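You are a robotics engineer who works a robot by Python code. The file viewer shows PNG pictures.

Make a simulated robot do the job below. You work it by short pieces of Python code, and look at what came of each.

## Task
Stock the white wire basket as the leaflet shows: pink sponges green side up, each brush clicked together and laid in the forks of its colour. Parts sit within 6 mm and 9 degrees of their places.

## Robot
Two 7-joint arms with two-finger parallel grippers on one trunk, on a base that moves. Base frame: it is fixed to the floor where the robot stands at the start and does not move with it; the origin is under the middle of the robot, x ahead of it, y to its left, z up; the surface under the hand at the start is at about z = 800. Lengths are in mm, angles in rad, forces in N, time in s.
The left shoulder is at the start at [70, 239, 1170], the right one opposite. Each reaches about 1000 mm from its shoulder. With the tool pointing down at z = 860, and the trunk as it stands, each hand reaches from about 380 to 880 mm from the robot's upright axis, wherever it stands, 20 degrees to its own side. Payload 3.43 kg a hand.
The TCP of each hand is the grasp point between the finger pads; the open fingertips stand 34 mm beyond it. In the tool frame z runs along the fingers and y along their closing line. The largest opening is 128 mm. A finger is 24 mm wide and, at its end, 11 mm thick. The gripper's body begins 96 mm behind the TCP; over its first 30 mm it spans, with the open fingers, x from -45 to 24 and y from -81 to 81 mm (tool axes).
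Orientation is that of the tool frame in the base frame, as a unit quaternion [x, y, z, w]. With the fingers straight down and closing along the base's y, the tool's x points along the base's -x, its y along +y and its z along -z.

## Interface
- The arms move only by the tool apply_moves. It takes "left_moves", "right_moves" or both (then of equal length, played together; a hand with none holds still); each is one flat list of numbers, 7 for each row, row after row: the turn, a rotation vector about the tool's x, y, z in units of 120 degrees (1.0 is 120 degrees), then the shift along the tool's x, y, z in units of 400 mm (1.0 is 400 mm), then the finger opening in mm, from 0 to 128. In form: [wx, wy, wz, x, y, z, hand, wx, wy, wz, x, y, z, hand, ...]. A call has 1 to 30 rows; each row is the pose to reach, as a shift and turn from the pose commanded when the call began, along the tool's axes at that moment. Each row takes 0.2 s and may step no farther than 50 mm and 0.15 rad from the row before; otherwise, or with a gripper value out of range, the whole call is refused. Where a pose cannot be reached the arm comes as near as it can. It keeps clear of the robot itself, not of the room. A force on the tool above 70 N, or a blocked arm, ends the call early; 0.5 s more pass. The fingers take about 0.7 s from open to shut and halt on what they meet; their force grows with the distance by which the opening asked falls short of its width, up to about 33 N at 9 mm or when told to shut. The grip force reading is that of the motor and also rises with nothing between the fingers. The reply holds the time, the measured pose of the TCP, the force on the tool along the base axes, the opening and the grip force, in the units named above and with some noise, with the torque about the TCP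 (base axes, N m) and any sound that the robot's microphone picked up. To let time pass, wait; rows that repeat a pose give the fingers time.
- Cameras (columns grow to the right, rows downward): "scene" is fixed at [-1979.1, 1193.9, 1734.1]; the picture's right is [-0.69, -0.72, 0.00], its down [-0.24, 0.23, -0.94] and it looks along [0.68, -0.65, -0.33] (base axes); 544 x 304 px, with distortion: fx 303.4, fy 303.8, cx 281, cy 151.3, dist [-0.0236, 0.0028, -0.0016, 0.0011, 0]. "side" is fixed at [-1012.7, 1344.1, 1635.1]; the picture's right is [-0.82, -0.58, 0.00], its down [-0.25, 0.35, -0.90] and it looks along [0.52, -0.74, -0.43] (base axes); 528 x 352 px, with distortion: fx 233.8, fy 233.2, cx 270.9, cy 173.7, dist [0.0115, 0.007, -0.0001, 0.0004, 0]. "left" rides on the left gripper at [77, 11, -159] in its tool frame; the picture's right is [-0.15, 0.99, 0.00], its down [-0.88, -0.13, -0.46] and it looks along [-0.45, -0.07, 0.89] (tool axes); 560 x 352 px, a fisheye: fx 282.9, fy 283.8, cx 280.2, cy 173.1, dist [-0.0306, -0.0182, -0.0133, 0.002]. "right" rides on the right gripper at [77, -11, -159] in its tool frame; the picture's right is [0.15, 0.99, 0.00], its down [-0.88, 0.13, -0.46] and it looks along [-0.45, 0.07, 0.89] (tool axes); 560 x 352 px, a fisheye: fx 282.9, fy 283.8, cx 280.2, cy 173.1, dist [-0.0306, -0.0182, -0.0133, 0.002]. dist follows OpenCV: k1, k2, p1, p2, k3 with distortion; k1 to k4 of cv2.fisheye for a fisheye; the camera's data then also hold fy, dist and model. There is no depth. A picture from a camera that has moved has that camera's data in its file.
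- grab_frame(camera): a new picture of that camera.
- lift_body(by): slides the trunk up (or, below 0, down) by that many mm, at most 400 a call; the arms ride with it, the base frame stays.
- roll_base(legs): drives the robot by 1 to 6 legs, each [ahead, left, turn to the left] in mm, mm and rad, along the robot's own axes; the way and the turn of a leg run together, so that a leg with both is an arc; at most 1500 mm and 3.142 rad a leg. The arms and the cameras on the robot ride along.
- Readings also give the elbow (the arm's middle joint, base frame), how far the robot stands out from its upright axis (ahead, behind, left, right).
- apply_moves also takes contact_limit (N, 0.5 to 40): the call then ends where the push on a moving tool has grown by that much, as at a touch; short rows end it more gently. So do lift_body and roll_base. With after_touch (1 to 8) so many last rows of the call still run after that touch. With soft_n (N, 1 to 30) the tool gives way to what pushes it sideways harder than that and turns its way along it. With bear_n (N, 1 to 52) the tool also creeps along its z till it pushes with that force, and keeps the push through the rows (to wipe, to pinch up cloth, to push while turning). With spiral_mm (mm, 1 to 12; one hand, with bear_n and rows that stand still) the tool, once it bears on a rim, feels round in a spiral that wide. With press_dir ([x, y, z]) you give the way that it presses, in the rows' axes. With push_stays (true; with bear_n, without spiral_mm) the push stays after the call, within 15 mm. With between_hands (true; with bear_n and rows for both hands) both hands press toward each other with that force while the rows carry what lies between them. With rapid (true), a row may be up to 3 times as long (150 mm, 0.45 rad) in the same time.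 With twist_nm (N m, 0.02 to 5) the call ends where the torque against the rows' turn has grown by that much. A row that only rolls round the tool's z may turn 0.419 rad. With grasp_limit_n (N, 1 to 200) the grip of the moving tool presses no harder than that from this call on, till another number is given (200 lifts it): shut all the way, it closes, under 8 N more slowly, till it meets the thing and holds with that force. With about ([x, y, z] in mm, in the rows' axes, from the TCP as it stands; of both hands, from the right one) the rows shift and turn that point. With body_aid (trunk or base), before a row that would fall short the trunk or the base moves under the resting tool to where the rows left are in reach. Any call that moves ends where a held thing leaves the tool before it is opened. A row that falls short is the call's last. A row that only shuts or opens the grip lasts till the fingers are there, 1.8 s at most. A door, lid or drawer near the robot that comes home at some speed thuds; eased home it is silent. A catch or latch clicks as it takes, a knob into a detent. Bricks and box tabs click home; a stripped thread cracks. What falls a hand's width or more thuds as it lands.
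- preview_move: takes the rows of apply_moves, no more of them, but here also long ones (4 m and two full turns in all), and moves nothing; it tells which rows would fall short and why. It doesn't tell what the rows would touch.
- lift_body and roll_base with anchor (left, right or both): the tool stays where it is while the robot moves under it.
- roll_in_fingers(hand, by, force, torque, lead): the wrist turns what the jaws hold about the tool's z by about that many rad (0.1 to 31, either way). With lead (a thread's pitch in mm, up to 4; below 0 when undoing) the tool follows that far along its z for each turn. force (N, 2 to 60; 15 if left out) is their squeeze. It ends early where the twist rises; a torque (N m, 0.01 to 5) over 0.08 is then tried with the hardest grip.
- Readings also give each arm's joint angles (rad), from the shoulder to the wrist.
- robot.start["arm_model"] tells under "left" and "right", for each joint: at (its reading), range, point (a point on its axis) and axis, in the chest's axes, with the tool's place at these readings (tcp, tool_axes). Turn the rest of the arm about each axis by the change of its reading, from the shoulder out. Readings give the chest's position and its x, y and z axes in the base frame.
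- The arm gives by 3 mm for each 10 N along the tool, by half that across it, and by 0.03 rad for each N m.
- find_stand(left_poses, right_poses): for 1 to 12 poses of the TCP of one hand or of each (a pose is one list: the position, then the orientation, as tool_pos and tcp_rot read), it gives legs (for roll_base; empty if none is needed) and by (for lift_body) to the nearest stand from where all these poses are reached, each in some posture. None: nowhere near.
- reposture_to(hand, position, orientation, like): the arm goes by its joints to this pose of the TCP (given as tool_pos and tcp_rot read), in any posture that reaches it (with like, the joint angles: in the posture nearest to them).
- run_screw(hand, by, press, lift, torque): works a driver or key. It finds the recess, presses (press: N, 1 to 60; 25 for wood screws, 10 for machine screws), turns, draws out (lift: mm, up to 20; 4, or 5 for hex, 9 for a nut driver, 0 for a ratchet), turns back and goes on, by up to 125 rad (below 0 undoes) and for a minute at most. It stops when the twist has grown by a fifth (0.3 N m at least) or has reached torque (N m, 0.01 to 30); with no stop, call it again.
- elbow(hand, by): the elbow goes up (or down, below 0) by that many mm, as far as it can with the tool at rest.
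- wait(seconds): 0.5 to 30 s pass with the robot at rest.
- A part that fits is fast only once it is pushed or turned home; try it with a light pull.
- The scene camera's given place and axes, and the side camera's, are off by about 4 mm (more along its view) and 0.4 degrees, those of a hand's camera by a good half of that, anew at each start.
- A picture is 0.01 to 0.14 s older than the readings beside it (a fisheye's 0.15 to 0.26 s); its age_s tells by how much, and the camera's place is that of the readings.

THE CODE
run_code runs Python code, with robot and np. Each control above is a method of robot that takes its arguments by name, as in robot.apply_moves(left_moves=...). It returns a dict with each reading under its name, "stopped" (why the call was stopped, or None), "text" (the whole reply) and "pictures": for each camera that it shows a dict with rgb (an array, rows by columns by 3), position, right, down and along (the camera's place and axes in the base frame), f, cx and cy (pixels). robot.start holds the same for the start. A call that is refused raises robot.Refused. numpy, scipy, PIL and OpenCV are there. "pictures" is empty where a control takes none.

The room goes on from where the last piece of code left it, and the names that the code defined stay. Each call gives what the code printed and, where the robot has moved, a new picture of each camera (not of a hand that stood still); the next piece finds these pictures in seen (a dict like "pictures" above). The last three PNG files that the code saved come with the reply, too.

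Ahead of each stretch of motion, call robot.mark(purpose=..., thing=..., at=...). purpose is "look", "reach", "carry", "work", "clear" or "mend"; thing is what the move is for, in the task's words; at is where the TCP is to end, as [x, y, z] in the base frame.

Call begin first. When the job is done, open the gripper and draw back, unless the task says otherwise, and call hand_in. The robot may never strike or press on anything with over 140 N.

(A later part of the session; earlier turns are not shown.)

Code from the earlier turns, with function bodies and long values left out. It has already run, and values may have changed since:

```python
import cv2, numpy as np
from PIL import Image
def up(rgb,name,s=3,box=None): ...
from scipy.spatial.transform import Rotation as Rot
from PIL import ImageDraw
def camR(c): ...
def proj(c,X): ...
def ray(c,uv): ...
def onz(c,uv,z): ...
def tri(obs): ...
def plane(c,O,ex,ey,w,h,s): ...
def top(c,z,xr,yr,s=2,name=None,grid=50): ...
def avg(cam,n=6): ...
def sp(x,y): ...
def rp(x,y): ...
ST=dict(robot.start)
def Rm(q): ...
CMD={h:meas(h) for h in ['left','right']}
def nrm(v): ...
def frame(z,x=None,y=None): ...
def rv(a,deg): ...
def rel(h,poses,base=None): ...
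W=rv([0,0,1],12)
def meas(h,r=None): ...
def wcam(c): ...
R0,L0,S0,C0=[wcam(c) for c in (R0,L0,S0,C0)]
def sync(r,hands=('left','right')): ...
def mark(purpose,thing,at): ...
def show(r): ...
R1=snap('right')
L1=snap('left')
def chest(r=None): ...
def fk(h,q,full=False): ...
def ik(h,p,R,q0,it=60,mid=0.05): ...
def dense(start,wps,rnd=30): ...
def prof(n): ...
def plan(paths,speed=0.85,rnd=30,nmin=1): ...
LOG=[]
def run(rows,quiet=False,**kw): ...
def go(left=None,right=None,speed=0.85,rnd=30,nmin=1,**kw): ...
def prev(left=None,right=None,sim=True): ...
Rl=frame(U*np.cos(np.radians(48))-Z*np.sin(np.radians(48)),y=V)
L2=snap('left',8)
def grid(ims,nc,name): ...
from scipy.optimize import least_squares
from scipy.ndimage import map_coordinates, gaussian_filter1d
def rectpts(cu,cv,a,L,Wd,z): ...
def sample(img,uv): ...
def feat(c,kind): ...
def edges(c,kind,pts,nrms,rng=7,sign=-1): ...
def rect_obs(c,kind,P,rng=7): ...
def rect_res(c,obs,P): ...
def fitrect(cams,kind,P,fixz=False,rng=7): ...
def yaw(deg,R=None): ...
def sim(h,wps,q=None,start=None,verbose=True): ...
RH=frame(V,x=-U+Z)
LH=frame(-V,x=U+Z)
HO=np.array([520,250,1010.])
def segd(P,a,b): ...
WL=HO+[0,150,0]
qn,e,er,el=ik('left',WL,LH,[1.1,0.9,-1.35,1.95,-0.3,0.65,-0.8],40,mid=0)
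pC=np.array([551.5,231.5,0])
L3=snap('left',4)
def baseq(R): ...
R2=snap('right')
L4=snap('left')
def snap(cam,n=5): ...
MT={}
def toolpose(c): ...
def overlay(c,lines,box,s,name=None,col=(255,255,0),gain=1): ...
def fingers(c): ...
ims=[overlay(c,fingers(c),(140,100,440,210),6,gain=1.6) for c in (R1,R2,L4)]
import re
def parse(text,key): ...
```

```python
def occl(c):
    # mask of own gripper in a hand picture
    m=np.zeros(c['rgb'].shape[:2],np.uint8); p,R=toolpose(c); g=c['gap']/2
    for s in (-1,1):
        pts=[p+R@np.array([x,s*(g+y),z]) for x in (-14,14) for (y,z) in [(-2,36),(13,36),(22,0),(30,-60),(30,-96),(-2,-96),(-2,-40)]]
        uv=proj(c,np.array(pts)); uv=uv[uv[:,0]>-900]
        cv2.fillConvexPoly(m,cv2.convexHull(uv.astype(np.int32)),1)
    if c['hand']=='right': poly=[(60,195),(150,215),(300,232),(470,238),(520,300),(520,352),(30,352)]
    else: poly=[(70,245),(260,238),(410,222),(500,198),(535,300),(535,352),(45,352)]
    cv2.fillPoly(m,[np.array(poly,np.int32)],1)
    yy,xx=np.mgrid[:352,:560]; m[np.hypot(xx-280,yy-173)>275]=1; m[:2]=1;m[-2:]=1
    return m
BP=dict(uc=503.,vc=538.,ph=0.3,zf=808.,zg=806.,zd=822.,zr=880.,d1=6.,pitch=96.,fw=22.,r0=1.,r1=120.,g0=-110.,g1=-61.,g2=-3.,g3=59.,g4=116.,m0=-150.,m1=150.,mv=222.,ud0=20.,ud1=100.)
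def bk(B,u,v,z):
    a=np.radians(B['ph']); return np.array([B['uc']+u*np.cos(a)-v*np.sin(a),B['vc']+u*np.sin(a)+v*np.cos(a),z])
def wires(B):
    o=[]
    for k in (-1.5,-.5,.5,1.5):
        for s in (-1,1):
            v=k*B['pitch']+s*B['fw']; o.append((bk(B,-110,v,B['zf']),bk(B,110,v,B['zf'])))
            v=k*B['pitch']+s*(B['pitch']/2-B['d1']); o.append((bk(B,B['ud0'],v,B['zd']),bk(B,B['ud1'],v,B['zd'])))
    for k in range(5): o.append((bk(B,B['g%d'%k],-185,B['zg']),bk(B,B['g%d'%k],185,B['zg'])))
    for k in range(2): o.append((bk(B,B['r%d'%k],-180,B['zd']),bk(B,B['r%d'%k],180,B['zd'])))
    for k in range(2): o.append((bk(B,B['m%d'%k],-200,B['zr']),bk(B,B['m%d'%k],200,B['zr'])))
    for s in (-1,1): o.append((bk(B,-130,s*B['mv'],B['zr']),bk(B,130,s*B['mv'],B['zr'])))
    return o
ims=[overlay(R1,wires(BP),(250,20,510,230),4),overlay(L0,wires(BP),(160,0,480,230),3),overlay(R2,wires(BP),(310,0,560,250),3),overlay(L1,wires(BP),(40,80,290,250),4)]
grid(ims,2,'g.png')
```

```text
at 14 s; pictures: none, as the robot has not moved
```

View /workdir/runs/start0/g.png

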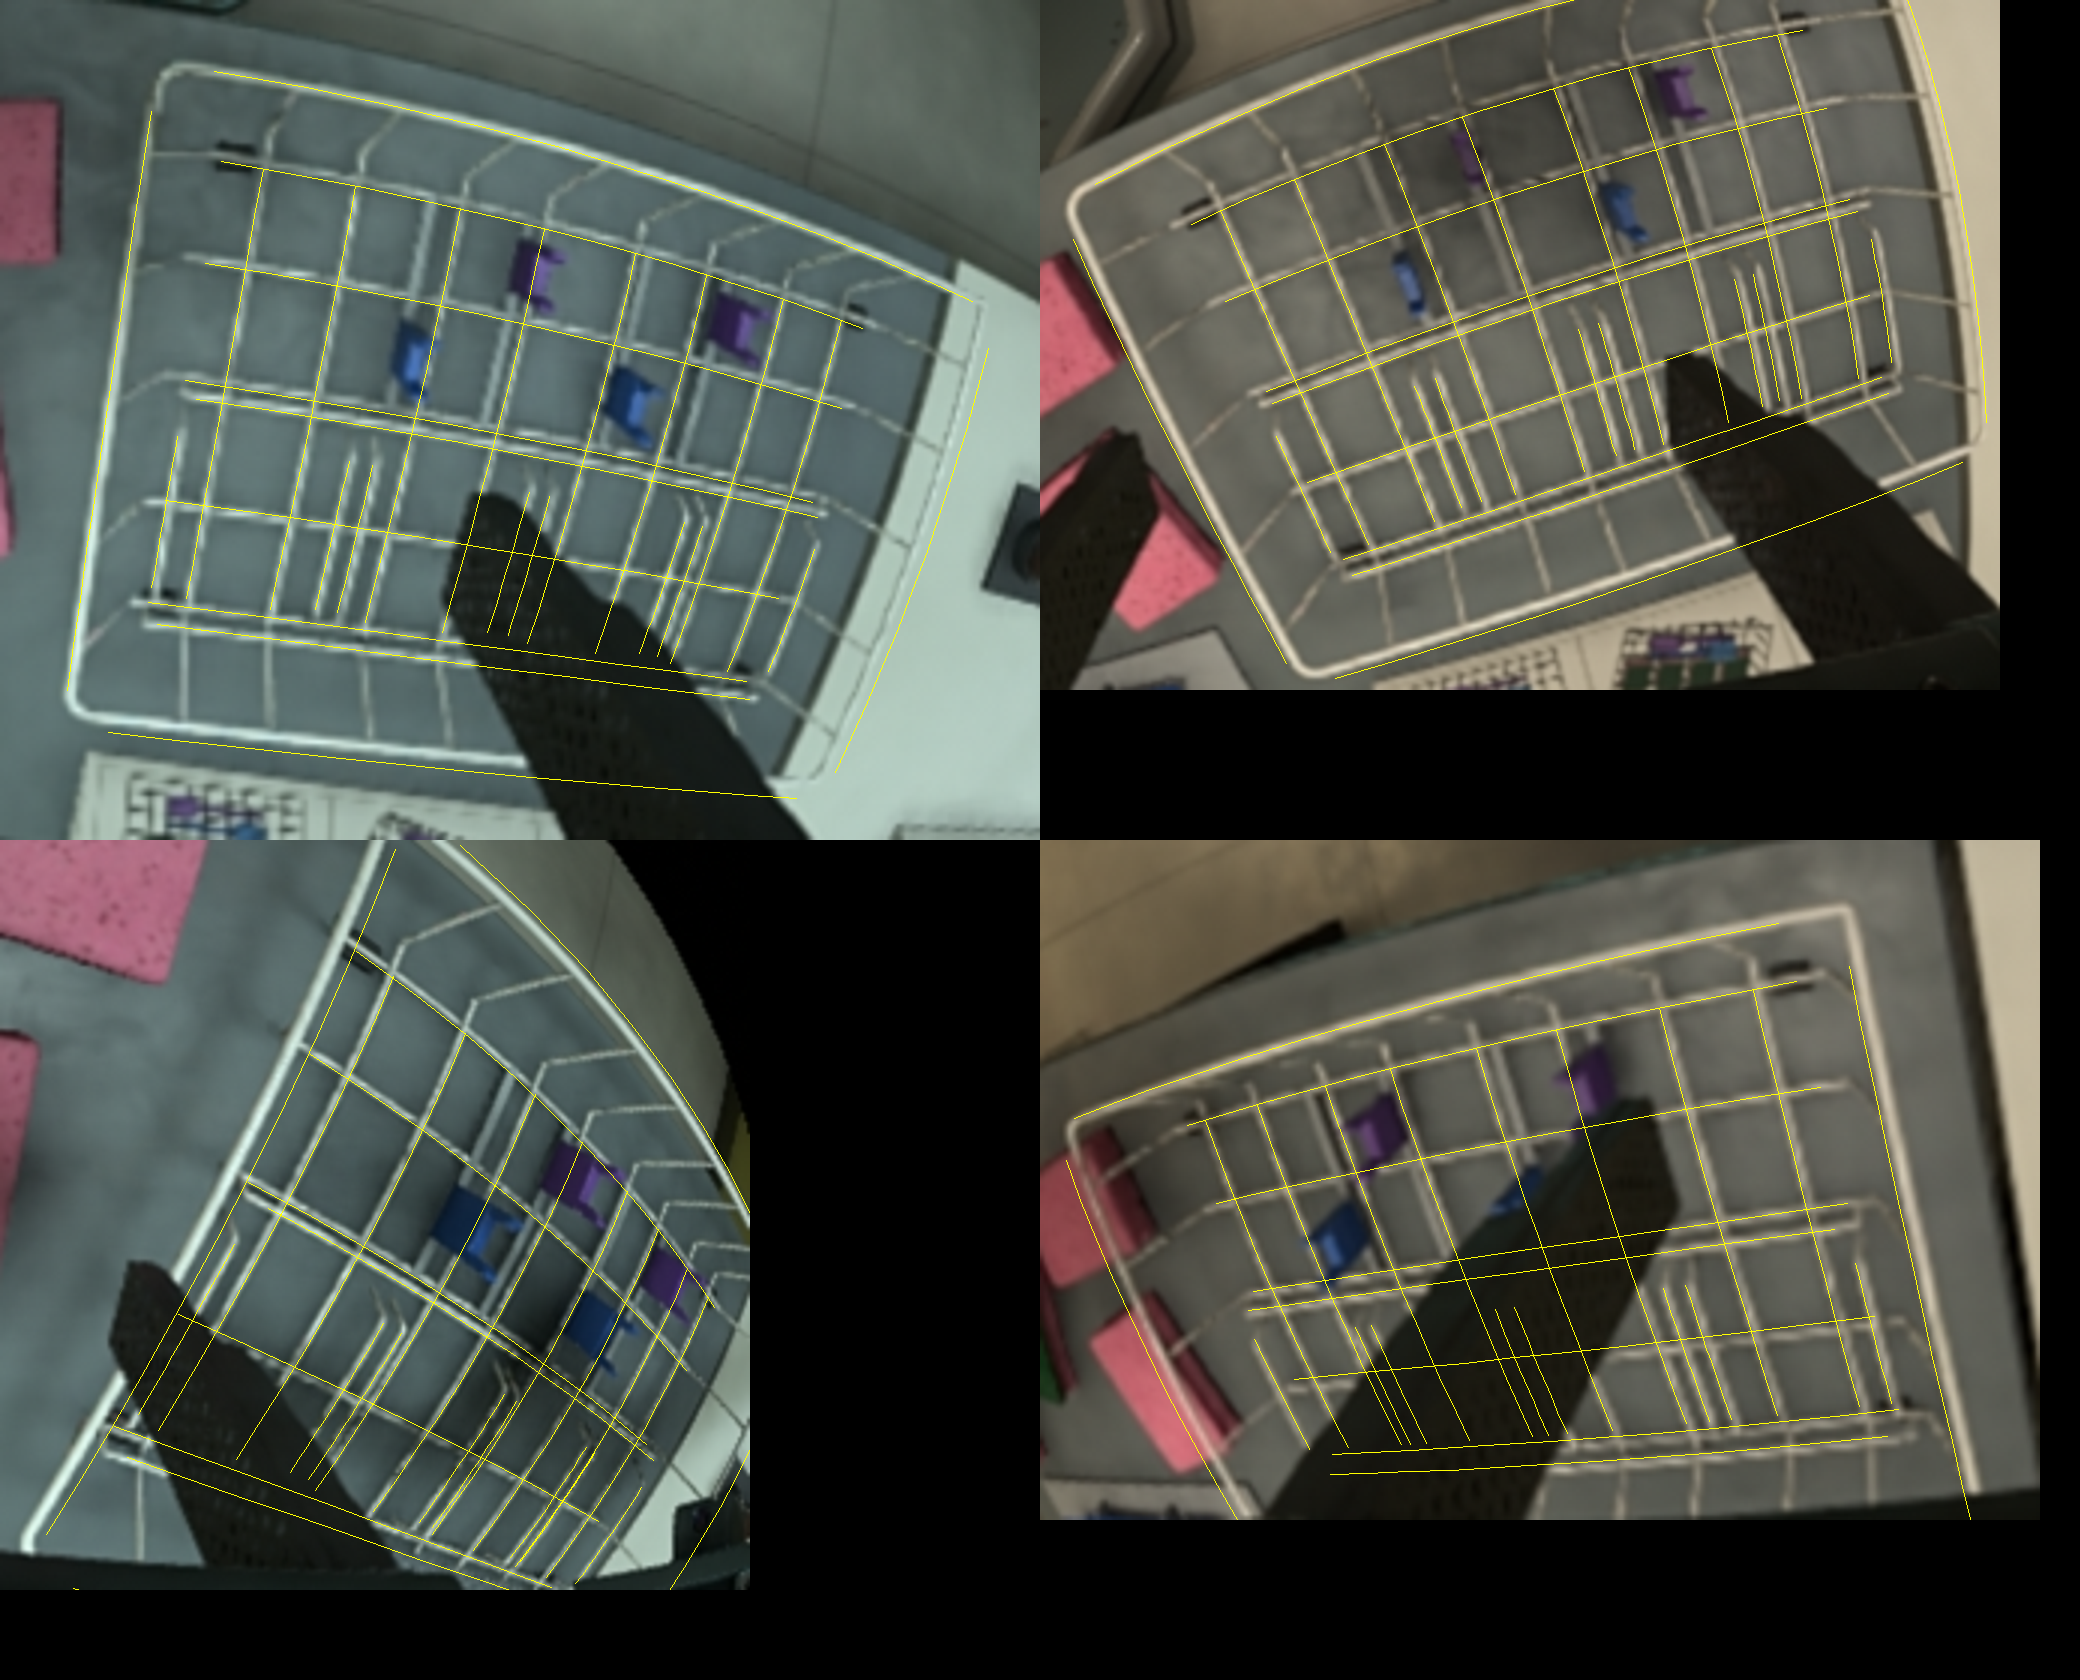

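```python
CAL={'left':np.zeros(6),'right':np.zeros(6)}
def adj(c,x):
    o=dict(c); M=camR(c); o['position']=c['position']+M@x[:3]
    M2=M@Rot.from_rotvec(np.radians(x[3:6])).as_matrix()
    o['right'],o['down'],o['along']=M2.T; o['raw']=c; return o
def cal(c): return adj(c,CAL[c['hand']])
def rays(c,uv):
    x=(uv[:,0]-c['cx'])/c['f']; y=(uv[:,1]-c['cy'])/c['fy']; d=c['dist']
    td=np.hypot(x,y)+1e-12; th=td.copy()
    for _ in range(30): th=td/(1+d[0]*th**2+d[1]*th**4+d[2]*th**6+d[3]*th**8)
    return np.stack([np.sin(th)*x/td,np.sin(th)*y/td,np.cos(th)],1)
from scipy.ndimage import spline_filter
def ridge_obs(c,craw,B,rng=2.5,skip=None):
    img=spline_filter(feat(c,'lum')); m=occl(craw); 
    if skip is not None: m=m|skip
    idx=[];UV=[]; t=np.arange(-rng-2,rng+2.01,.1); Wl=wires(B)
    allp=[proj(c,np.linspace(a,b,60)) for a,b in Wl]
    for k,(a,b) in enumerate(Wl):
        n=int(np.linalg.norm(b-a)/10); X=np.linspace(a,b,n); uv=proj(c,X); uv2=proj(c,X+nrm(b-a))
        oth=np.concatenate([p for j,p in enumerate(allp) if j!=k])
        for p,p2 in zip(uv,uv2):
            if not(6<p[0]<553 and 6<p[1]<345) or m[int(p[1])-3:int(p[1])+4,int(p[0])-3:int(p[0])+4].any(): continue
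            if np.linalg.norm(oth-p,axis=1).min()<3.2: continue
            d=nrm(p2-p); nn=np.array([-d[1],d[0]])
            s=np.mean([map_coordinates(img,[(p+e*d+t[:,None]*nn)[:,1],(p+e*d+t[:,None]*nn)[:,0]],order=3,prefilter=False,mode='nearest') for e in (-1,0,1)],0)
            s=gaussian_filter1d(s,5 if k<23 else 9); i=np.argmax(s[20:-20])+20
            if i in (20,len(s)-21) or s[i]-max(s[i-20],s[i+20])<(8 if k<23 else 3): continue
            idx.append(k); UV.append(p+t[i]*nn)
    return np.array(idx,int),(rays(c,np.array(UV)) if UV else np.zeros((0,3)))
FT={'right':(np.array([0.8,-0.8])),'left':np.array([-0.3,-0.3])}
def ba(views,B,iters=3,free=None,calfree=True):
    keys=free or [k for k in B if k not in('ud0','ud1')]
    xv=np.zeros((len(views),6)); xc=np.r_[CAL['left'],CAL['right']]; B=dict(B)
    def cams(xc,xv): return [adj(adj(c,xc[:6] if c['hand']=='left' else xc[6:]),xv[i]) for i,c in enumerate(views)]
    for it in range(iters):
        O=[ridge_obs(c,v,B,2.5 if it<2 else 1.5,v.get('skip')) for c,v in zip(cams(xc,xv),views)]
        b0=np.array([B[k] for k in keys])
        def f(x):
            Bx=dict(B); Bx.update(zip(keys,x[:len(keys)])); xc=x[len(keys):len(keys)+12]; xv=x[len(keys)+12:].reshape(-1,6)
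            Wl=np.array(wires(Bx)); res=[]
            for c,(idx,rr) in zip(cams(xc,xv),O):
                if len(idx)==0: continue
                n=np.cross(Wl[idx,0]-c['position'],Wl[idx,1]-c['position']); n/=np.linalg.norm(n,axis=1)[:,None]
                e=((rr@camR(c).T)*n).sum(1)*283/0.5
                res.append(np.sign(e)*np.sqrt(2*(np.sqrt(1+e**2)-1)))
            res+= [xc/np.tile([2,2,2,.22,.22,.22],2),(xv/[1,1,1,.1,.1,.1]).ravel(),(x[:len(keys)]-b0)*.05,[(Bx['m0']+Bx['m1'])*10]]
            for h,xx in(('left',xc[:6]),('right',xc[6:])):
                c=L4 if h=='left' else R2; p,R=toolpose(c); X=p+R@[0,0,34]
                res.append((proj(adj(c,xx),X)-proj(c,X)-FT[h])/0.7)
            return np.concatenate(res)
        s=least_squares(f,np.r_[b0,xc,xv.ravel()],max_nfev=8); x=s.x
        B.update(zip(keys,x[:len(keys)])); xc=x[len(keys):len(keys)+12]; xv=x[len(keys)+12:].reshape(-1,6)
        print(it,[len(o[0]) for o in O],'med',np.median(abs(s.fun)).round(2))
    print({k:round(float(v),1) for k,v in B.items()}); print(np.round(xc,2).tolist()); print(np.round(xv,2).tolist())
    return B,xc,xv
MT={'right':(np.array([77,-11,-159.]),MT['right'][1]),'left':(np.array([77,11,-159.]),MT['left'][1])}
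BP.update(zr=872,m0=-146,m1=146,uc=500,r0=4,r1=123,g0=-107,g1=-58,g2=0,g3=62,g4=119,vc=539)
B1,xc,xv=ba([R0,R1,R2,L0,L1],BP)
```

```text
0 [213, 355, 223, 369, 253] med 0.2
1 [225, 368, 254, 435, 250] med 0.2
2 [241, 363, 251, 430, 247] med 0.2
{'uc': 503.7, 'vc': 539.0, 'ph': 0.4, 'zf': 807.9, 'zg': 807.7, 'zd': 823.3, 'zr': 870.9, 'd1': 6.5, 'pitch': 96.4, 'fw': 22.1, 'r0': 0.1, 'r1': 121.1, 'g0': -112.1, 'g1': -62.3, 'g2': -4.6, 'g3': 61.4, 'g4': 117.2, 'm0': -149.9, 'm1': 149.9, 'mv': 223.1, 'ud0': 20.0, 'ud1': 100.0}
[0.62, -0.2, 1.71, -0.1, -0.13, 0.14, -0.62, -0.09, -1.13, -0.22, 0.02, 0.1]
[[-0.24, 0.13, -0.62, -0.03, 0.04, -0.07], [-1.3, 0.03, -0.64, -0.0, 0.01, 0.08], [1.71, -0.08, 0.98, -0.01, -0.03, 0.02], [0.67, 0.71, 0.91, -0.06, -0.05, -0.07], [-0.52, -0.44, -0.45, 0.02, 0.03, 0.1]]
at 14 s; pictures: none, as the robot has not moved
```

```python
CAL['left']=xc[:6];CAL['right']=xc[6:]
print(fitrect([adj(cal(c),x) for c,x in zip([R0,R1,R2],xv)],'pink',[552,232,13.8,111,74,824]))
def grip(h,g,limit=None,n=1,**kw):
    if limit: kw['grasp_limit_n']=limit
    return run({h:[(CMD[h][0],CMD[h][1],g)]*n},**kw)
pg=np.array([552.3,231.0,838])
mark('reach','pink sponge',pg)
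r=go(right=[(pg,yaw(13.8),96)],speed=0.7,quiet=True)
r=grip('right',55,12)
R3=snap('right');L5=snap('left')
up(R3['rgb'],'r.png',3)
```

```text
(array([552.3, 230.5,  13.8, 111.8,  74.3, 825.1]), np.float64(0.444890309644542))
t 19.0 stopped None
left p [ 518.8  400.  1011.2] err [-1.2 -0.   1.2] roterr [-0.   0.1  0. ] F [ 0.3 -0.6  0.9] T [-0.01, 0.02, -0.03] gap 128.2 0.0 
   q [1.0, 1.05, -1.26, 1.96, -0.24, 0.7, -0.91] elbow [ 281.2  875.2 1049.7]
right p [550.5 230.5 841.9] err [-1.8 -0.5  3.9] roterr [ 0.  -0.1 -0. ] F [1.4 0.7 3.3] T [-0.01, -0.04, -0.01] gap 61.3 4.0 
   q [1.43, 0.4, -1.64, 1.84, -1.73, 1.48, -1.94] elbow [ 473.7  -98.9 1111.7]
  > right joints allow a turn about the tool's z of: [5.061, -1.047]
at 19 s; pictures: scene, right, side, r.png
```

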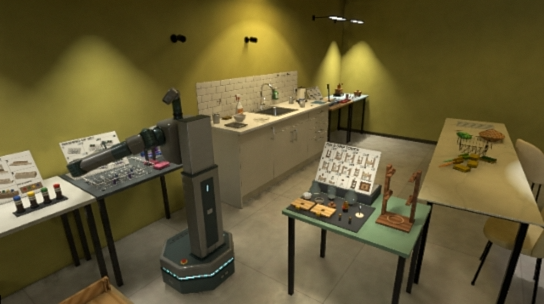

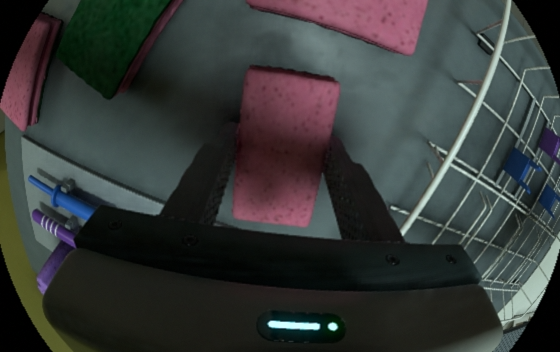

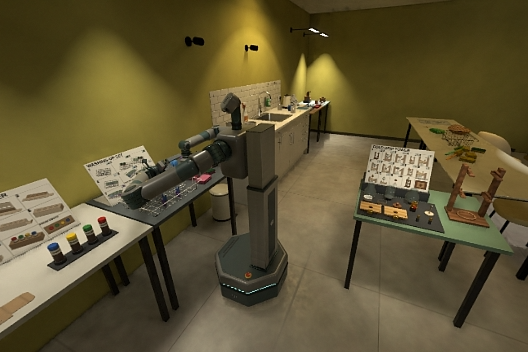

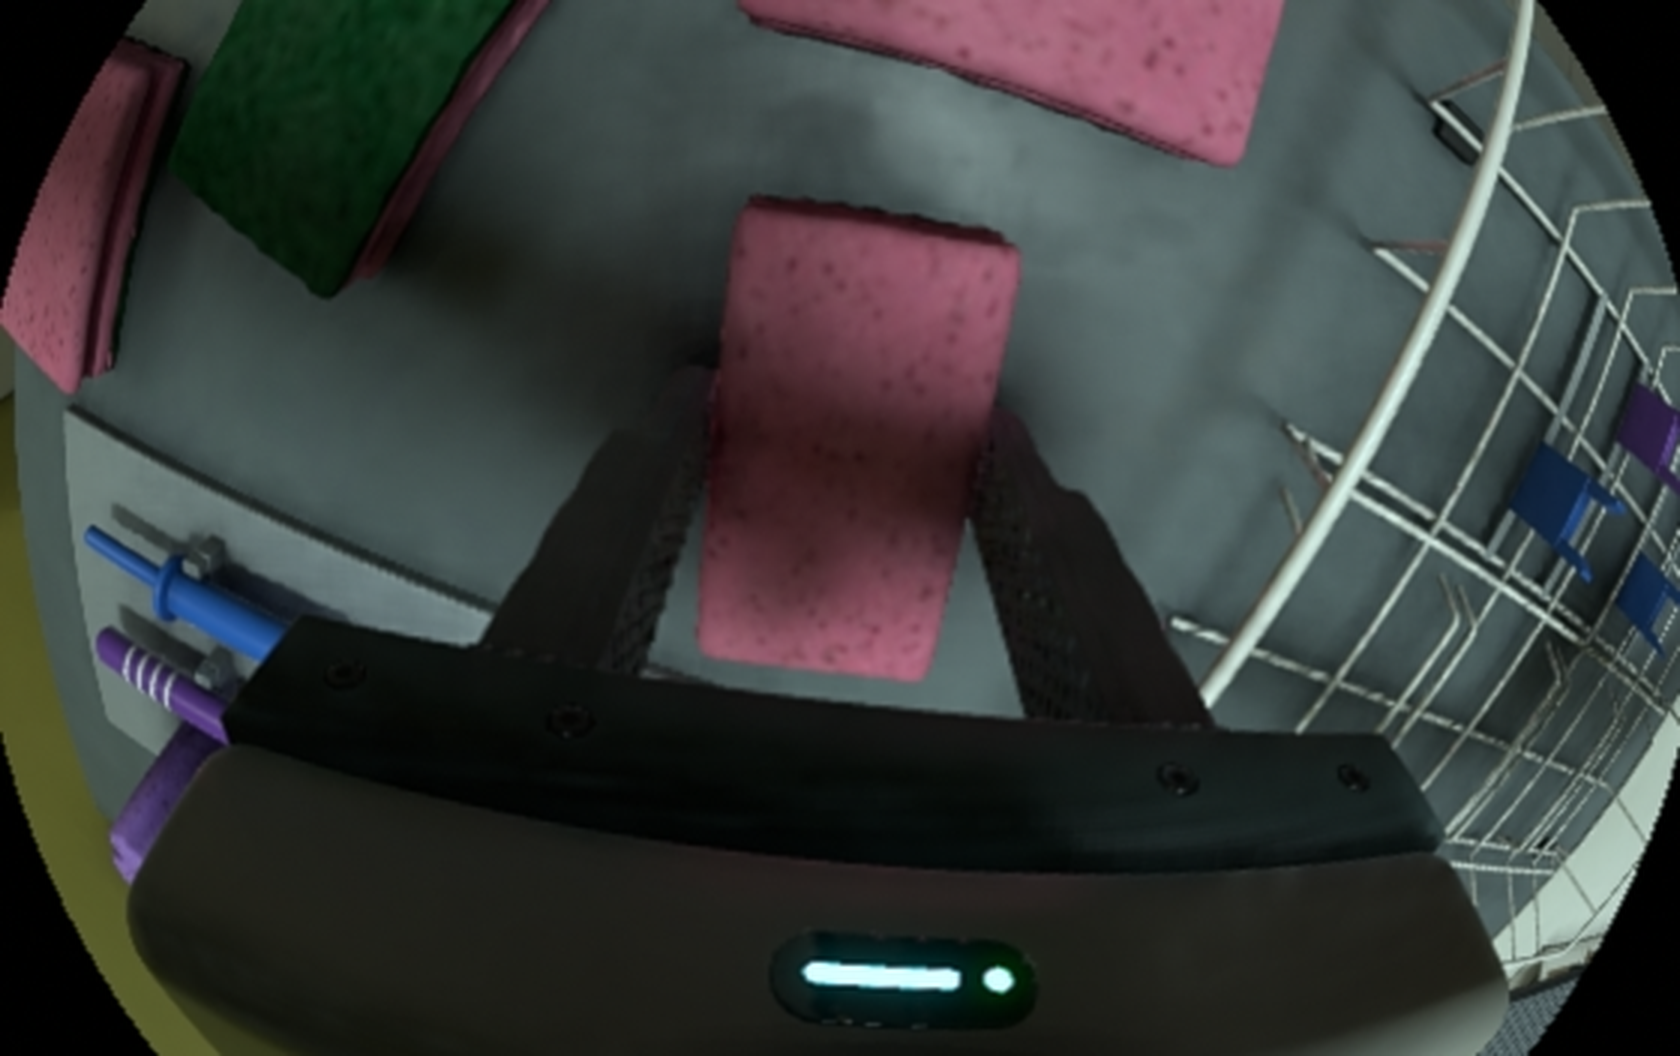

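```python
print(fitrect([cal(R3)],'pinkc',[552,231,13.8,111,63,825],True))
print(toolpose(R3)[0])
ims=[top(cal(R3),825,(470,640),(150,320),5,grid=10),top(cal(R2),825,(470,640),(150,320),5,grid=10)]
grid(ims,2,'g2.png')
up(L5['rgb'],'l.png',8,(150,130,290,250))
```

```text
(array([552. , 231.2,  13.8, 116.4,  61.3, 825. ]), np.float64(0.1951305856841863))
[552.9 231.9 842. ]
at 19 s; pictures: g2.png, l.png
```

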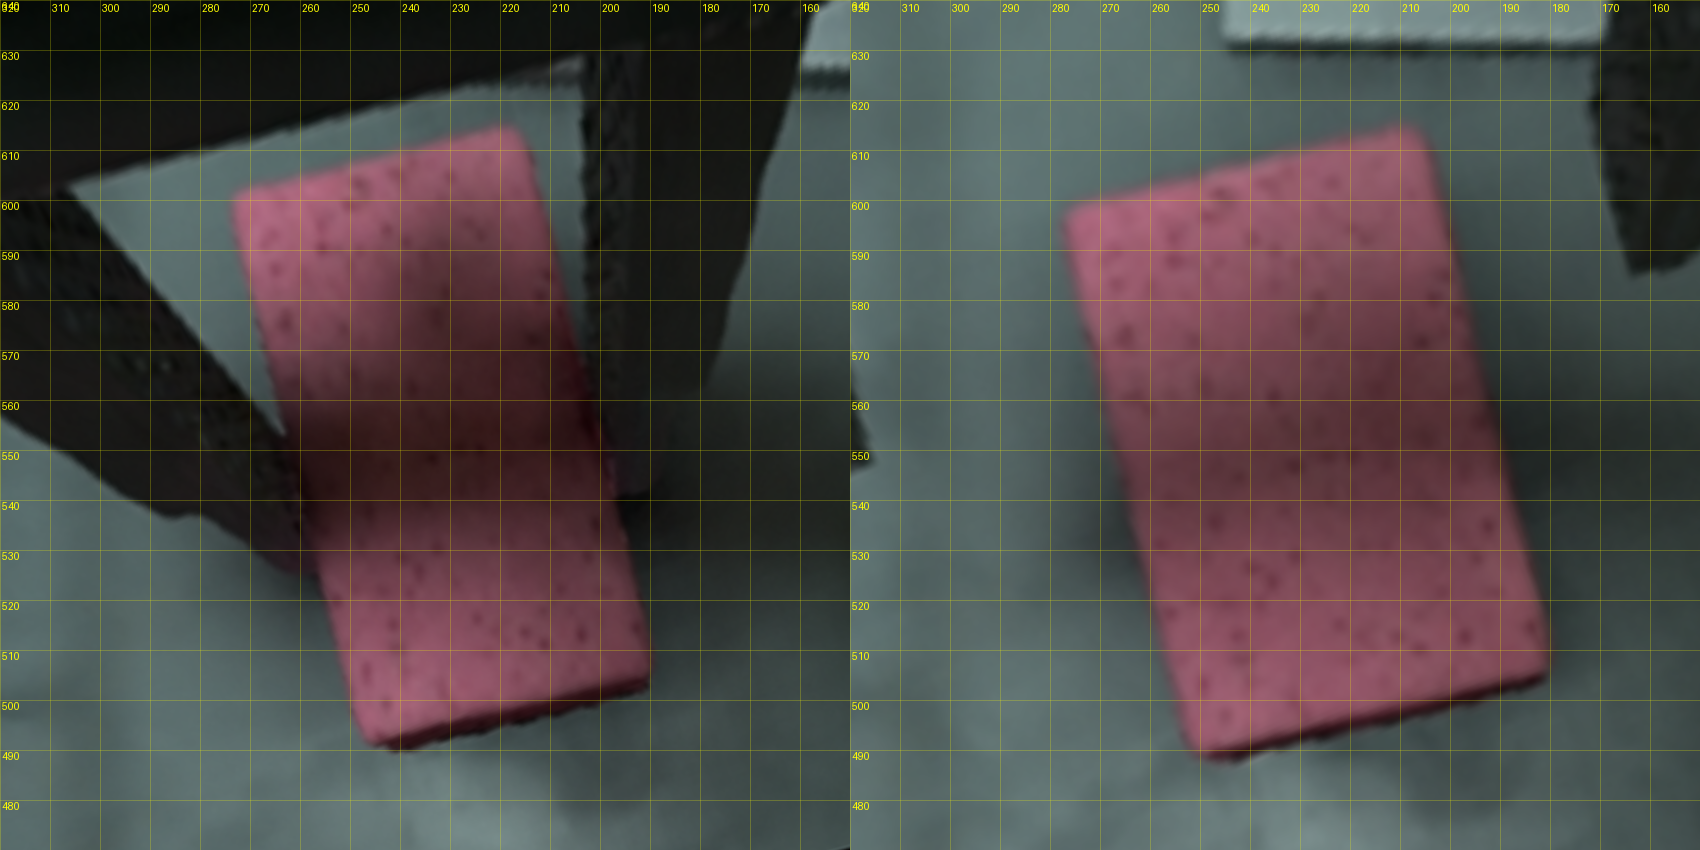

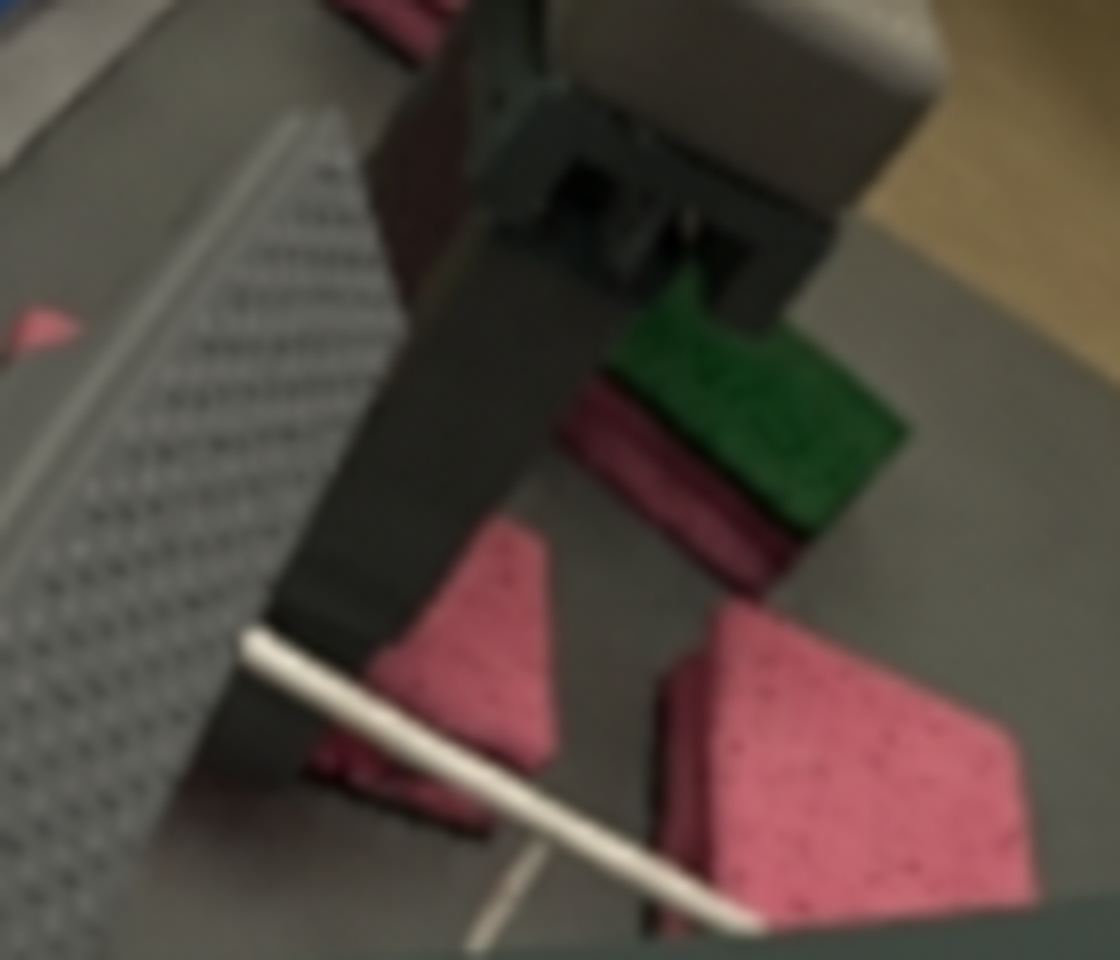

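```python
mark('carry','pink sponge',HO)
r=go(right=[(pg+[0,0,70],yaw(13.8),55),(HO,RH,55)],rnd=50)
R4=snap('right');L6=snap('left')
up(L6['rgb'],'l.png',3); up(R4['rgb'],'r.png',3)
```

```text
t 23.6 stopped None
left p [ 520.  400. 1010.] err [ 0.  0. -0.] roterr [-0.   0.1  0. ] F [-0.3 -0.4 -0.6] T [-0.03, -0.0, -0.02] gap 128.2 0.0 
   q [1.02, 1.05, -1.29, 1.96, -0.22, 0.7, -0.92] elbow [ 283.5  874.2 1053.6]
right p [ 520.1  249.1 1012.1] err [ 0.1 -0.9  2.1] roterr [-0.1 -0.   0.1] F [ 0.1  0.7 -0.5] T [-0.03, 0.02, -0.02] gap 55.8 3.3 
   q [0.8, 0.8, -0.96, 2.01, -0.77, 0.61, -1.99] elbow [ 311.  -248.8  960.7]
  > right joints allow a turn about the tool's z of: [6.283, -1.396]
at 24 s; pictures: scene, right, side, l.png, r.png
```

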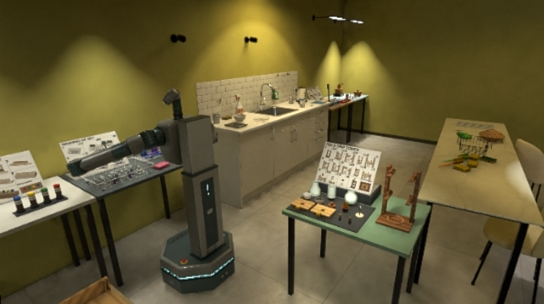

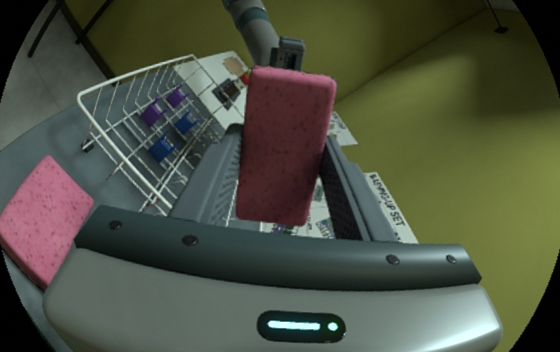

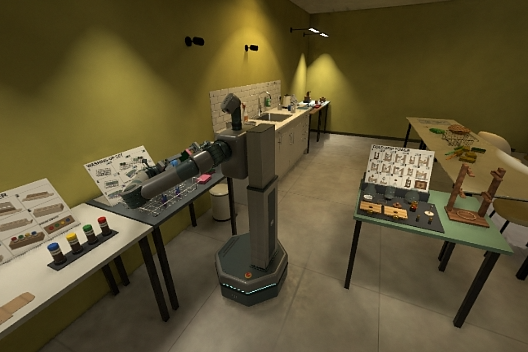

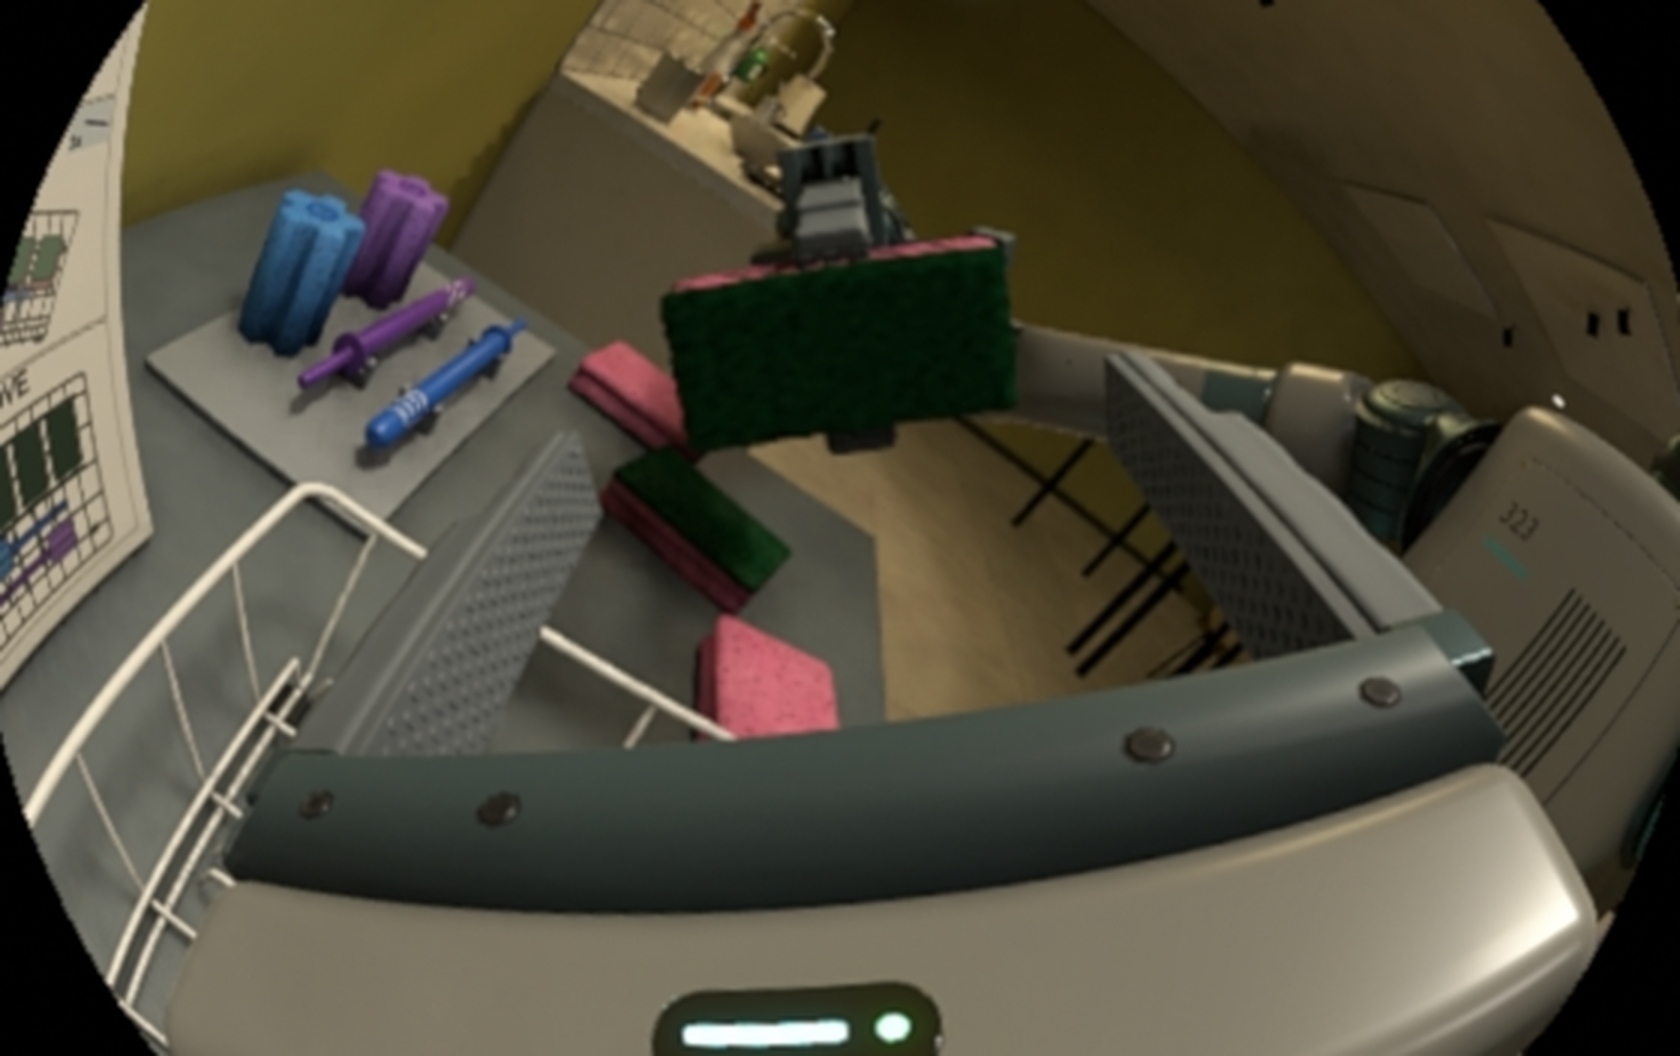

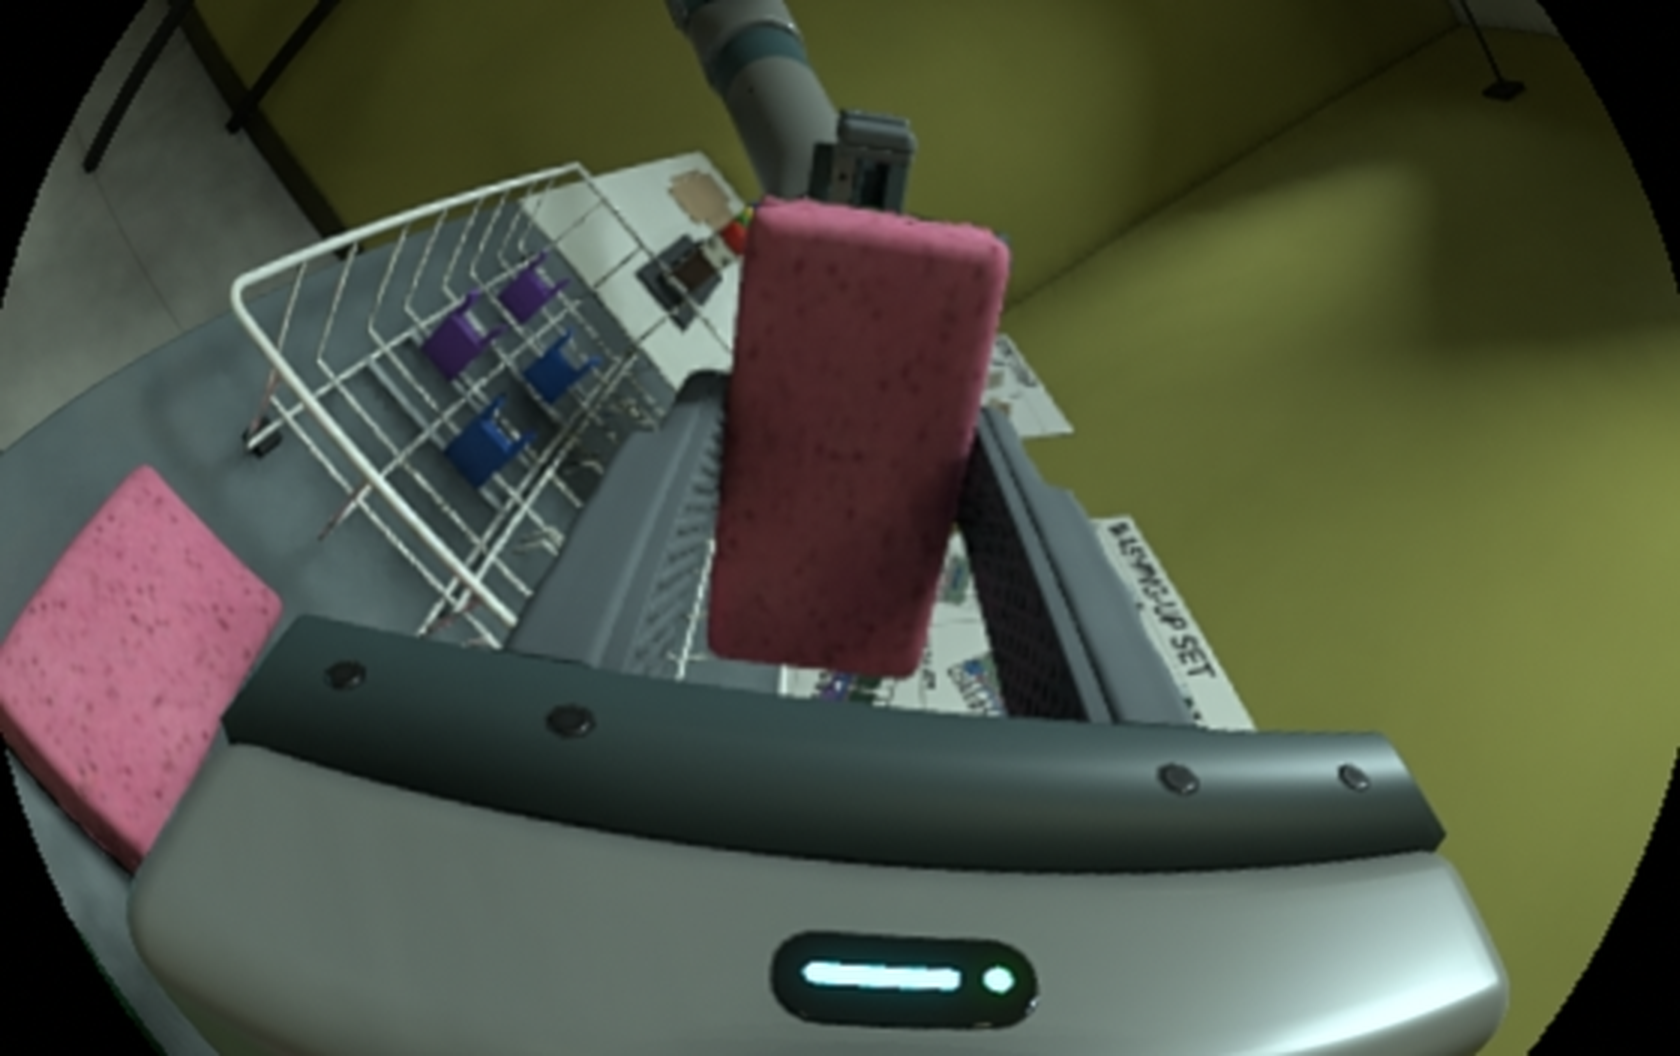

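```python
def local(c,p,R):
    o=dict(c); o['position']=R.T@(c['position']-p)
    for k in ['right','down','along']: o[k]=R.T@c[k]
    return o
pR,RR=meas('right')
for z in (40,43):
    cl=local(cal(L6),pR,RR); print('green',fitrect([cl],'green',[0,0,0,118,57,z],True))
cr=local(cal(R4),pR,RR)
for z in (14,16): print('pink',fitrect([cr],'pinkc',[0,0,0,118,56,z],True))
print(toolpose(R4)[0],pR,toolpose(L6)[0],meas('left')[0])
def ov_box(c,p,R,L,Wd,z0,z1):
    o=[]
    for z in (z0,z1): o.append([p+R@np.array([a*L/2,b*Wd/2,z]) for a,b in [(1,1),(1,-1),(-1,-1),(-1,1),(1,1)]])
    return o
R4f=fingers(R4)
overlay(cal(L6),ov_box(L6,pR,RR,118,56,14,42)+fingers({**R4,'gap':55.8}),(200,40,360,170),9,'l.png',gain=2)
```

```text
green (array([ -2. ,  -0.7,  -0.5, 113.3,  55.7,  40. ]), np.float64(0.4922298294723575))
green (array([ -1.8,   0.1,  -0.5, 111.9,  55.1,  43. ]), np.float64(0.5079352091748923))
pink (array([  2. ,   0.6,  -0.1, 114.6,  55. ,  14. ]), np.float64(0.17290968340543955))
pink (array([  1.1,   0.7,  -0.1, 115.9,  55.5,  16. ]), np.float64(0.18468785585552894))
[ 520.8  248.6 1012.6] [ 520.1  249.1 1012.1] [ 520.6  401.3 1008.4] [ 520.  400. 1010.]
at 24 s; pictures: l.png
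```

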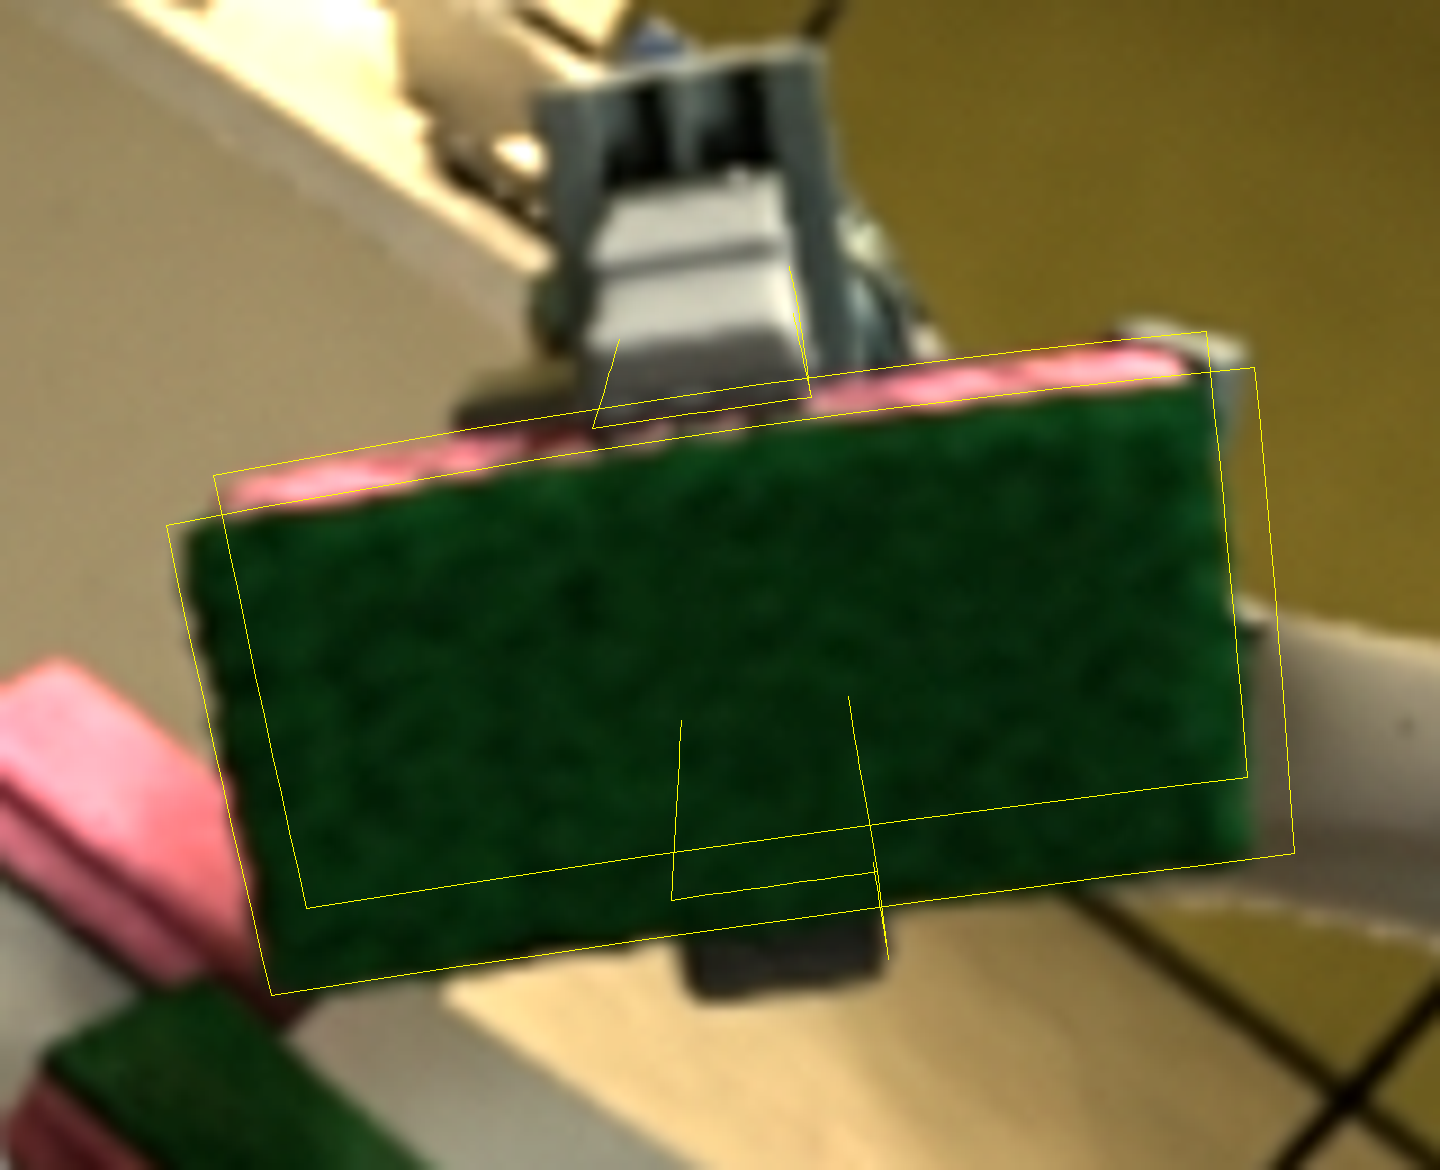

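```python
pLg=pR+RR@np.array([-0.5,0,63.5])
mark('reach','pink sponge',pLg)
r=go(left=[(pLg,LH,128)],speed=0.6,quiet=True)
r=grip('left',100,n=2)
R5=snap('right');L7=snap('left')
up(L7['rgb'],'l.png',3); up(R5['rgb'],'r.png',3)
```

```text
t 26.3 stopped None
left p [ 519.2  312.8 1011.3] err [-1.1  0.2 -0.4] roterr [-0.1  0.2 -0.1] F [ 0.2 -1.5  0.2] T [0.06, 0.08, 0.03] gap 102.7 8.4 
   q [1.07, 0.9, -1.34, 2.0, -0.3, 0.49, -0.84] elbow [ 332.1  831.4 1034.5]
right p [ 519.9  249.5 1012.2] err [-0.1 -0.5  2.2] roterr [-0.  -0.1  0.2] F [-0.3  1.5 -0.5] T [-0.05, -0.11, -0.02] gap 62.1 10.5 
   q [0.8, 0.8, -0.96, 2.01, -0.78, 0.61, -1.99] elbow [ 308.  -247.8  959.7]
  > left joints allow a turn about the tool's z of: [2.967, -5.061]
at 26 s; pictures: scene, right, left, side, l.png, r.png
```

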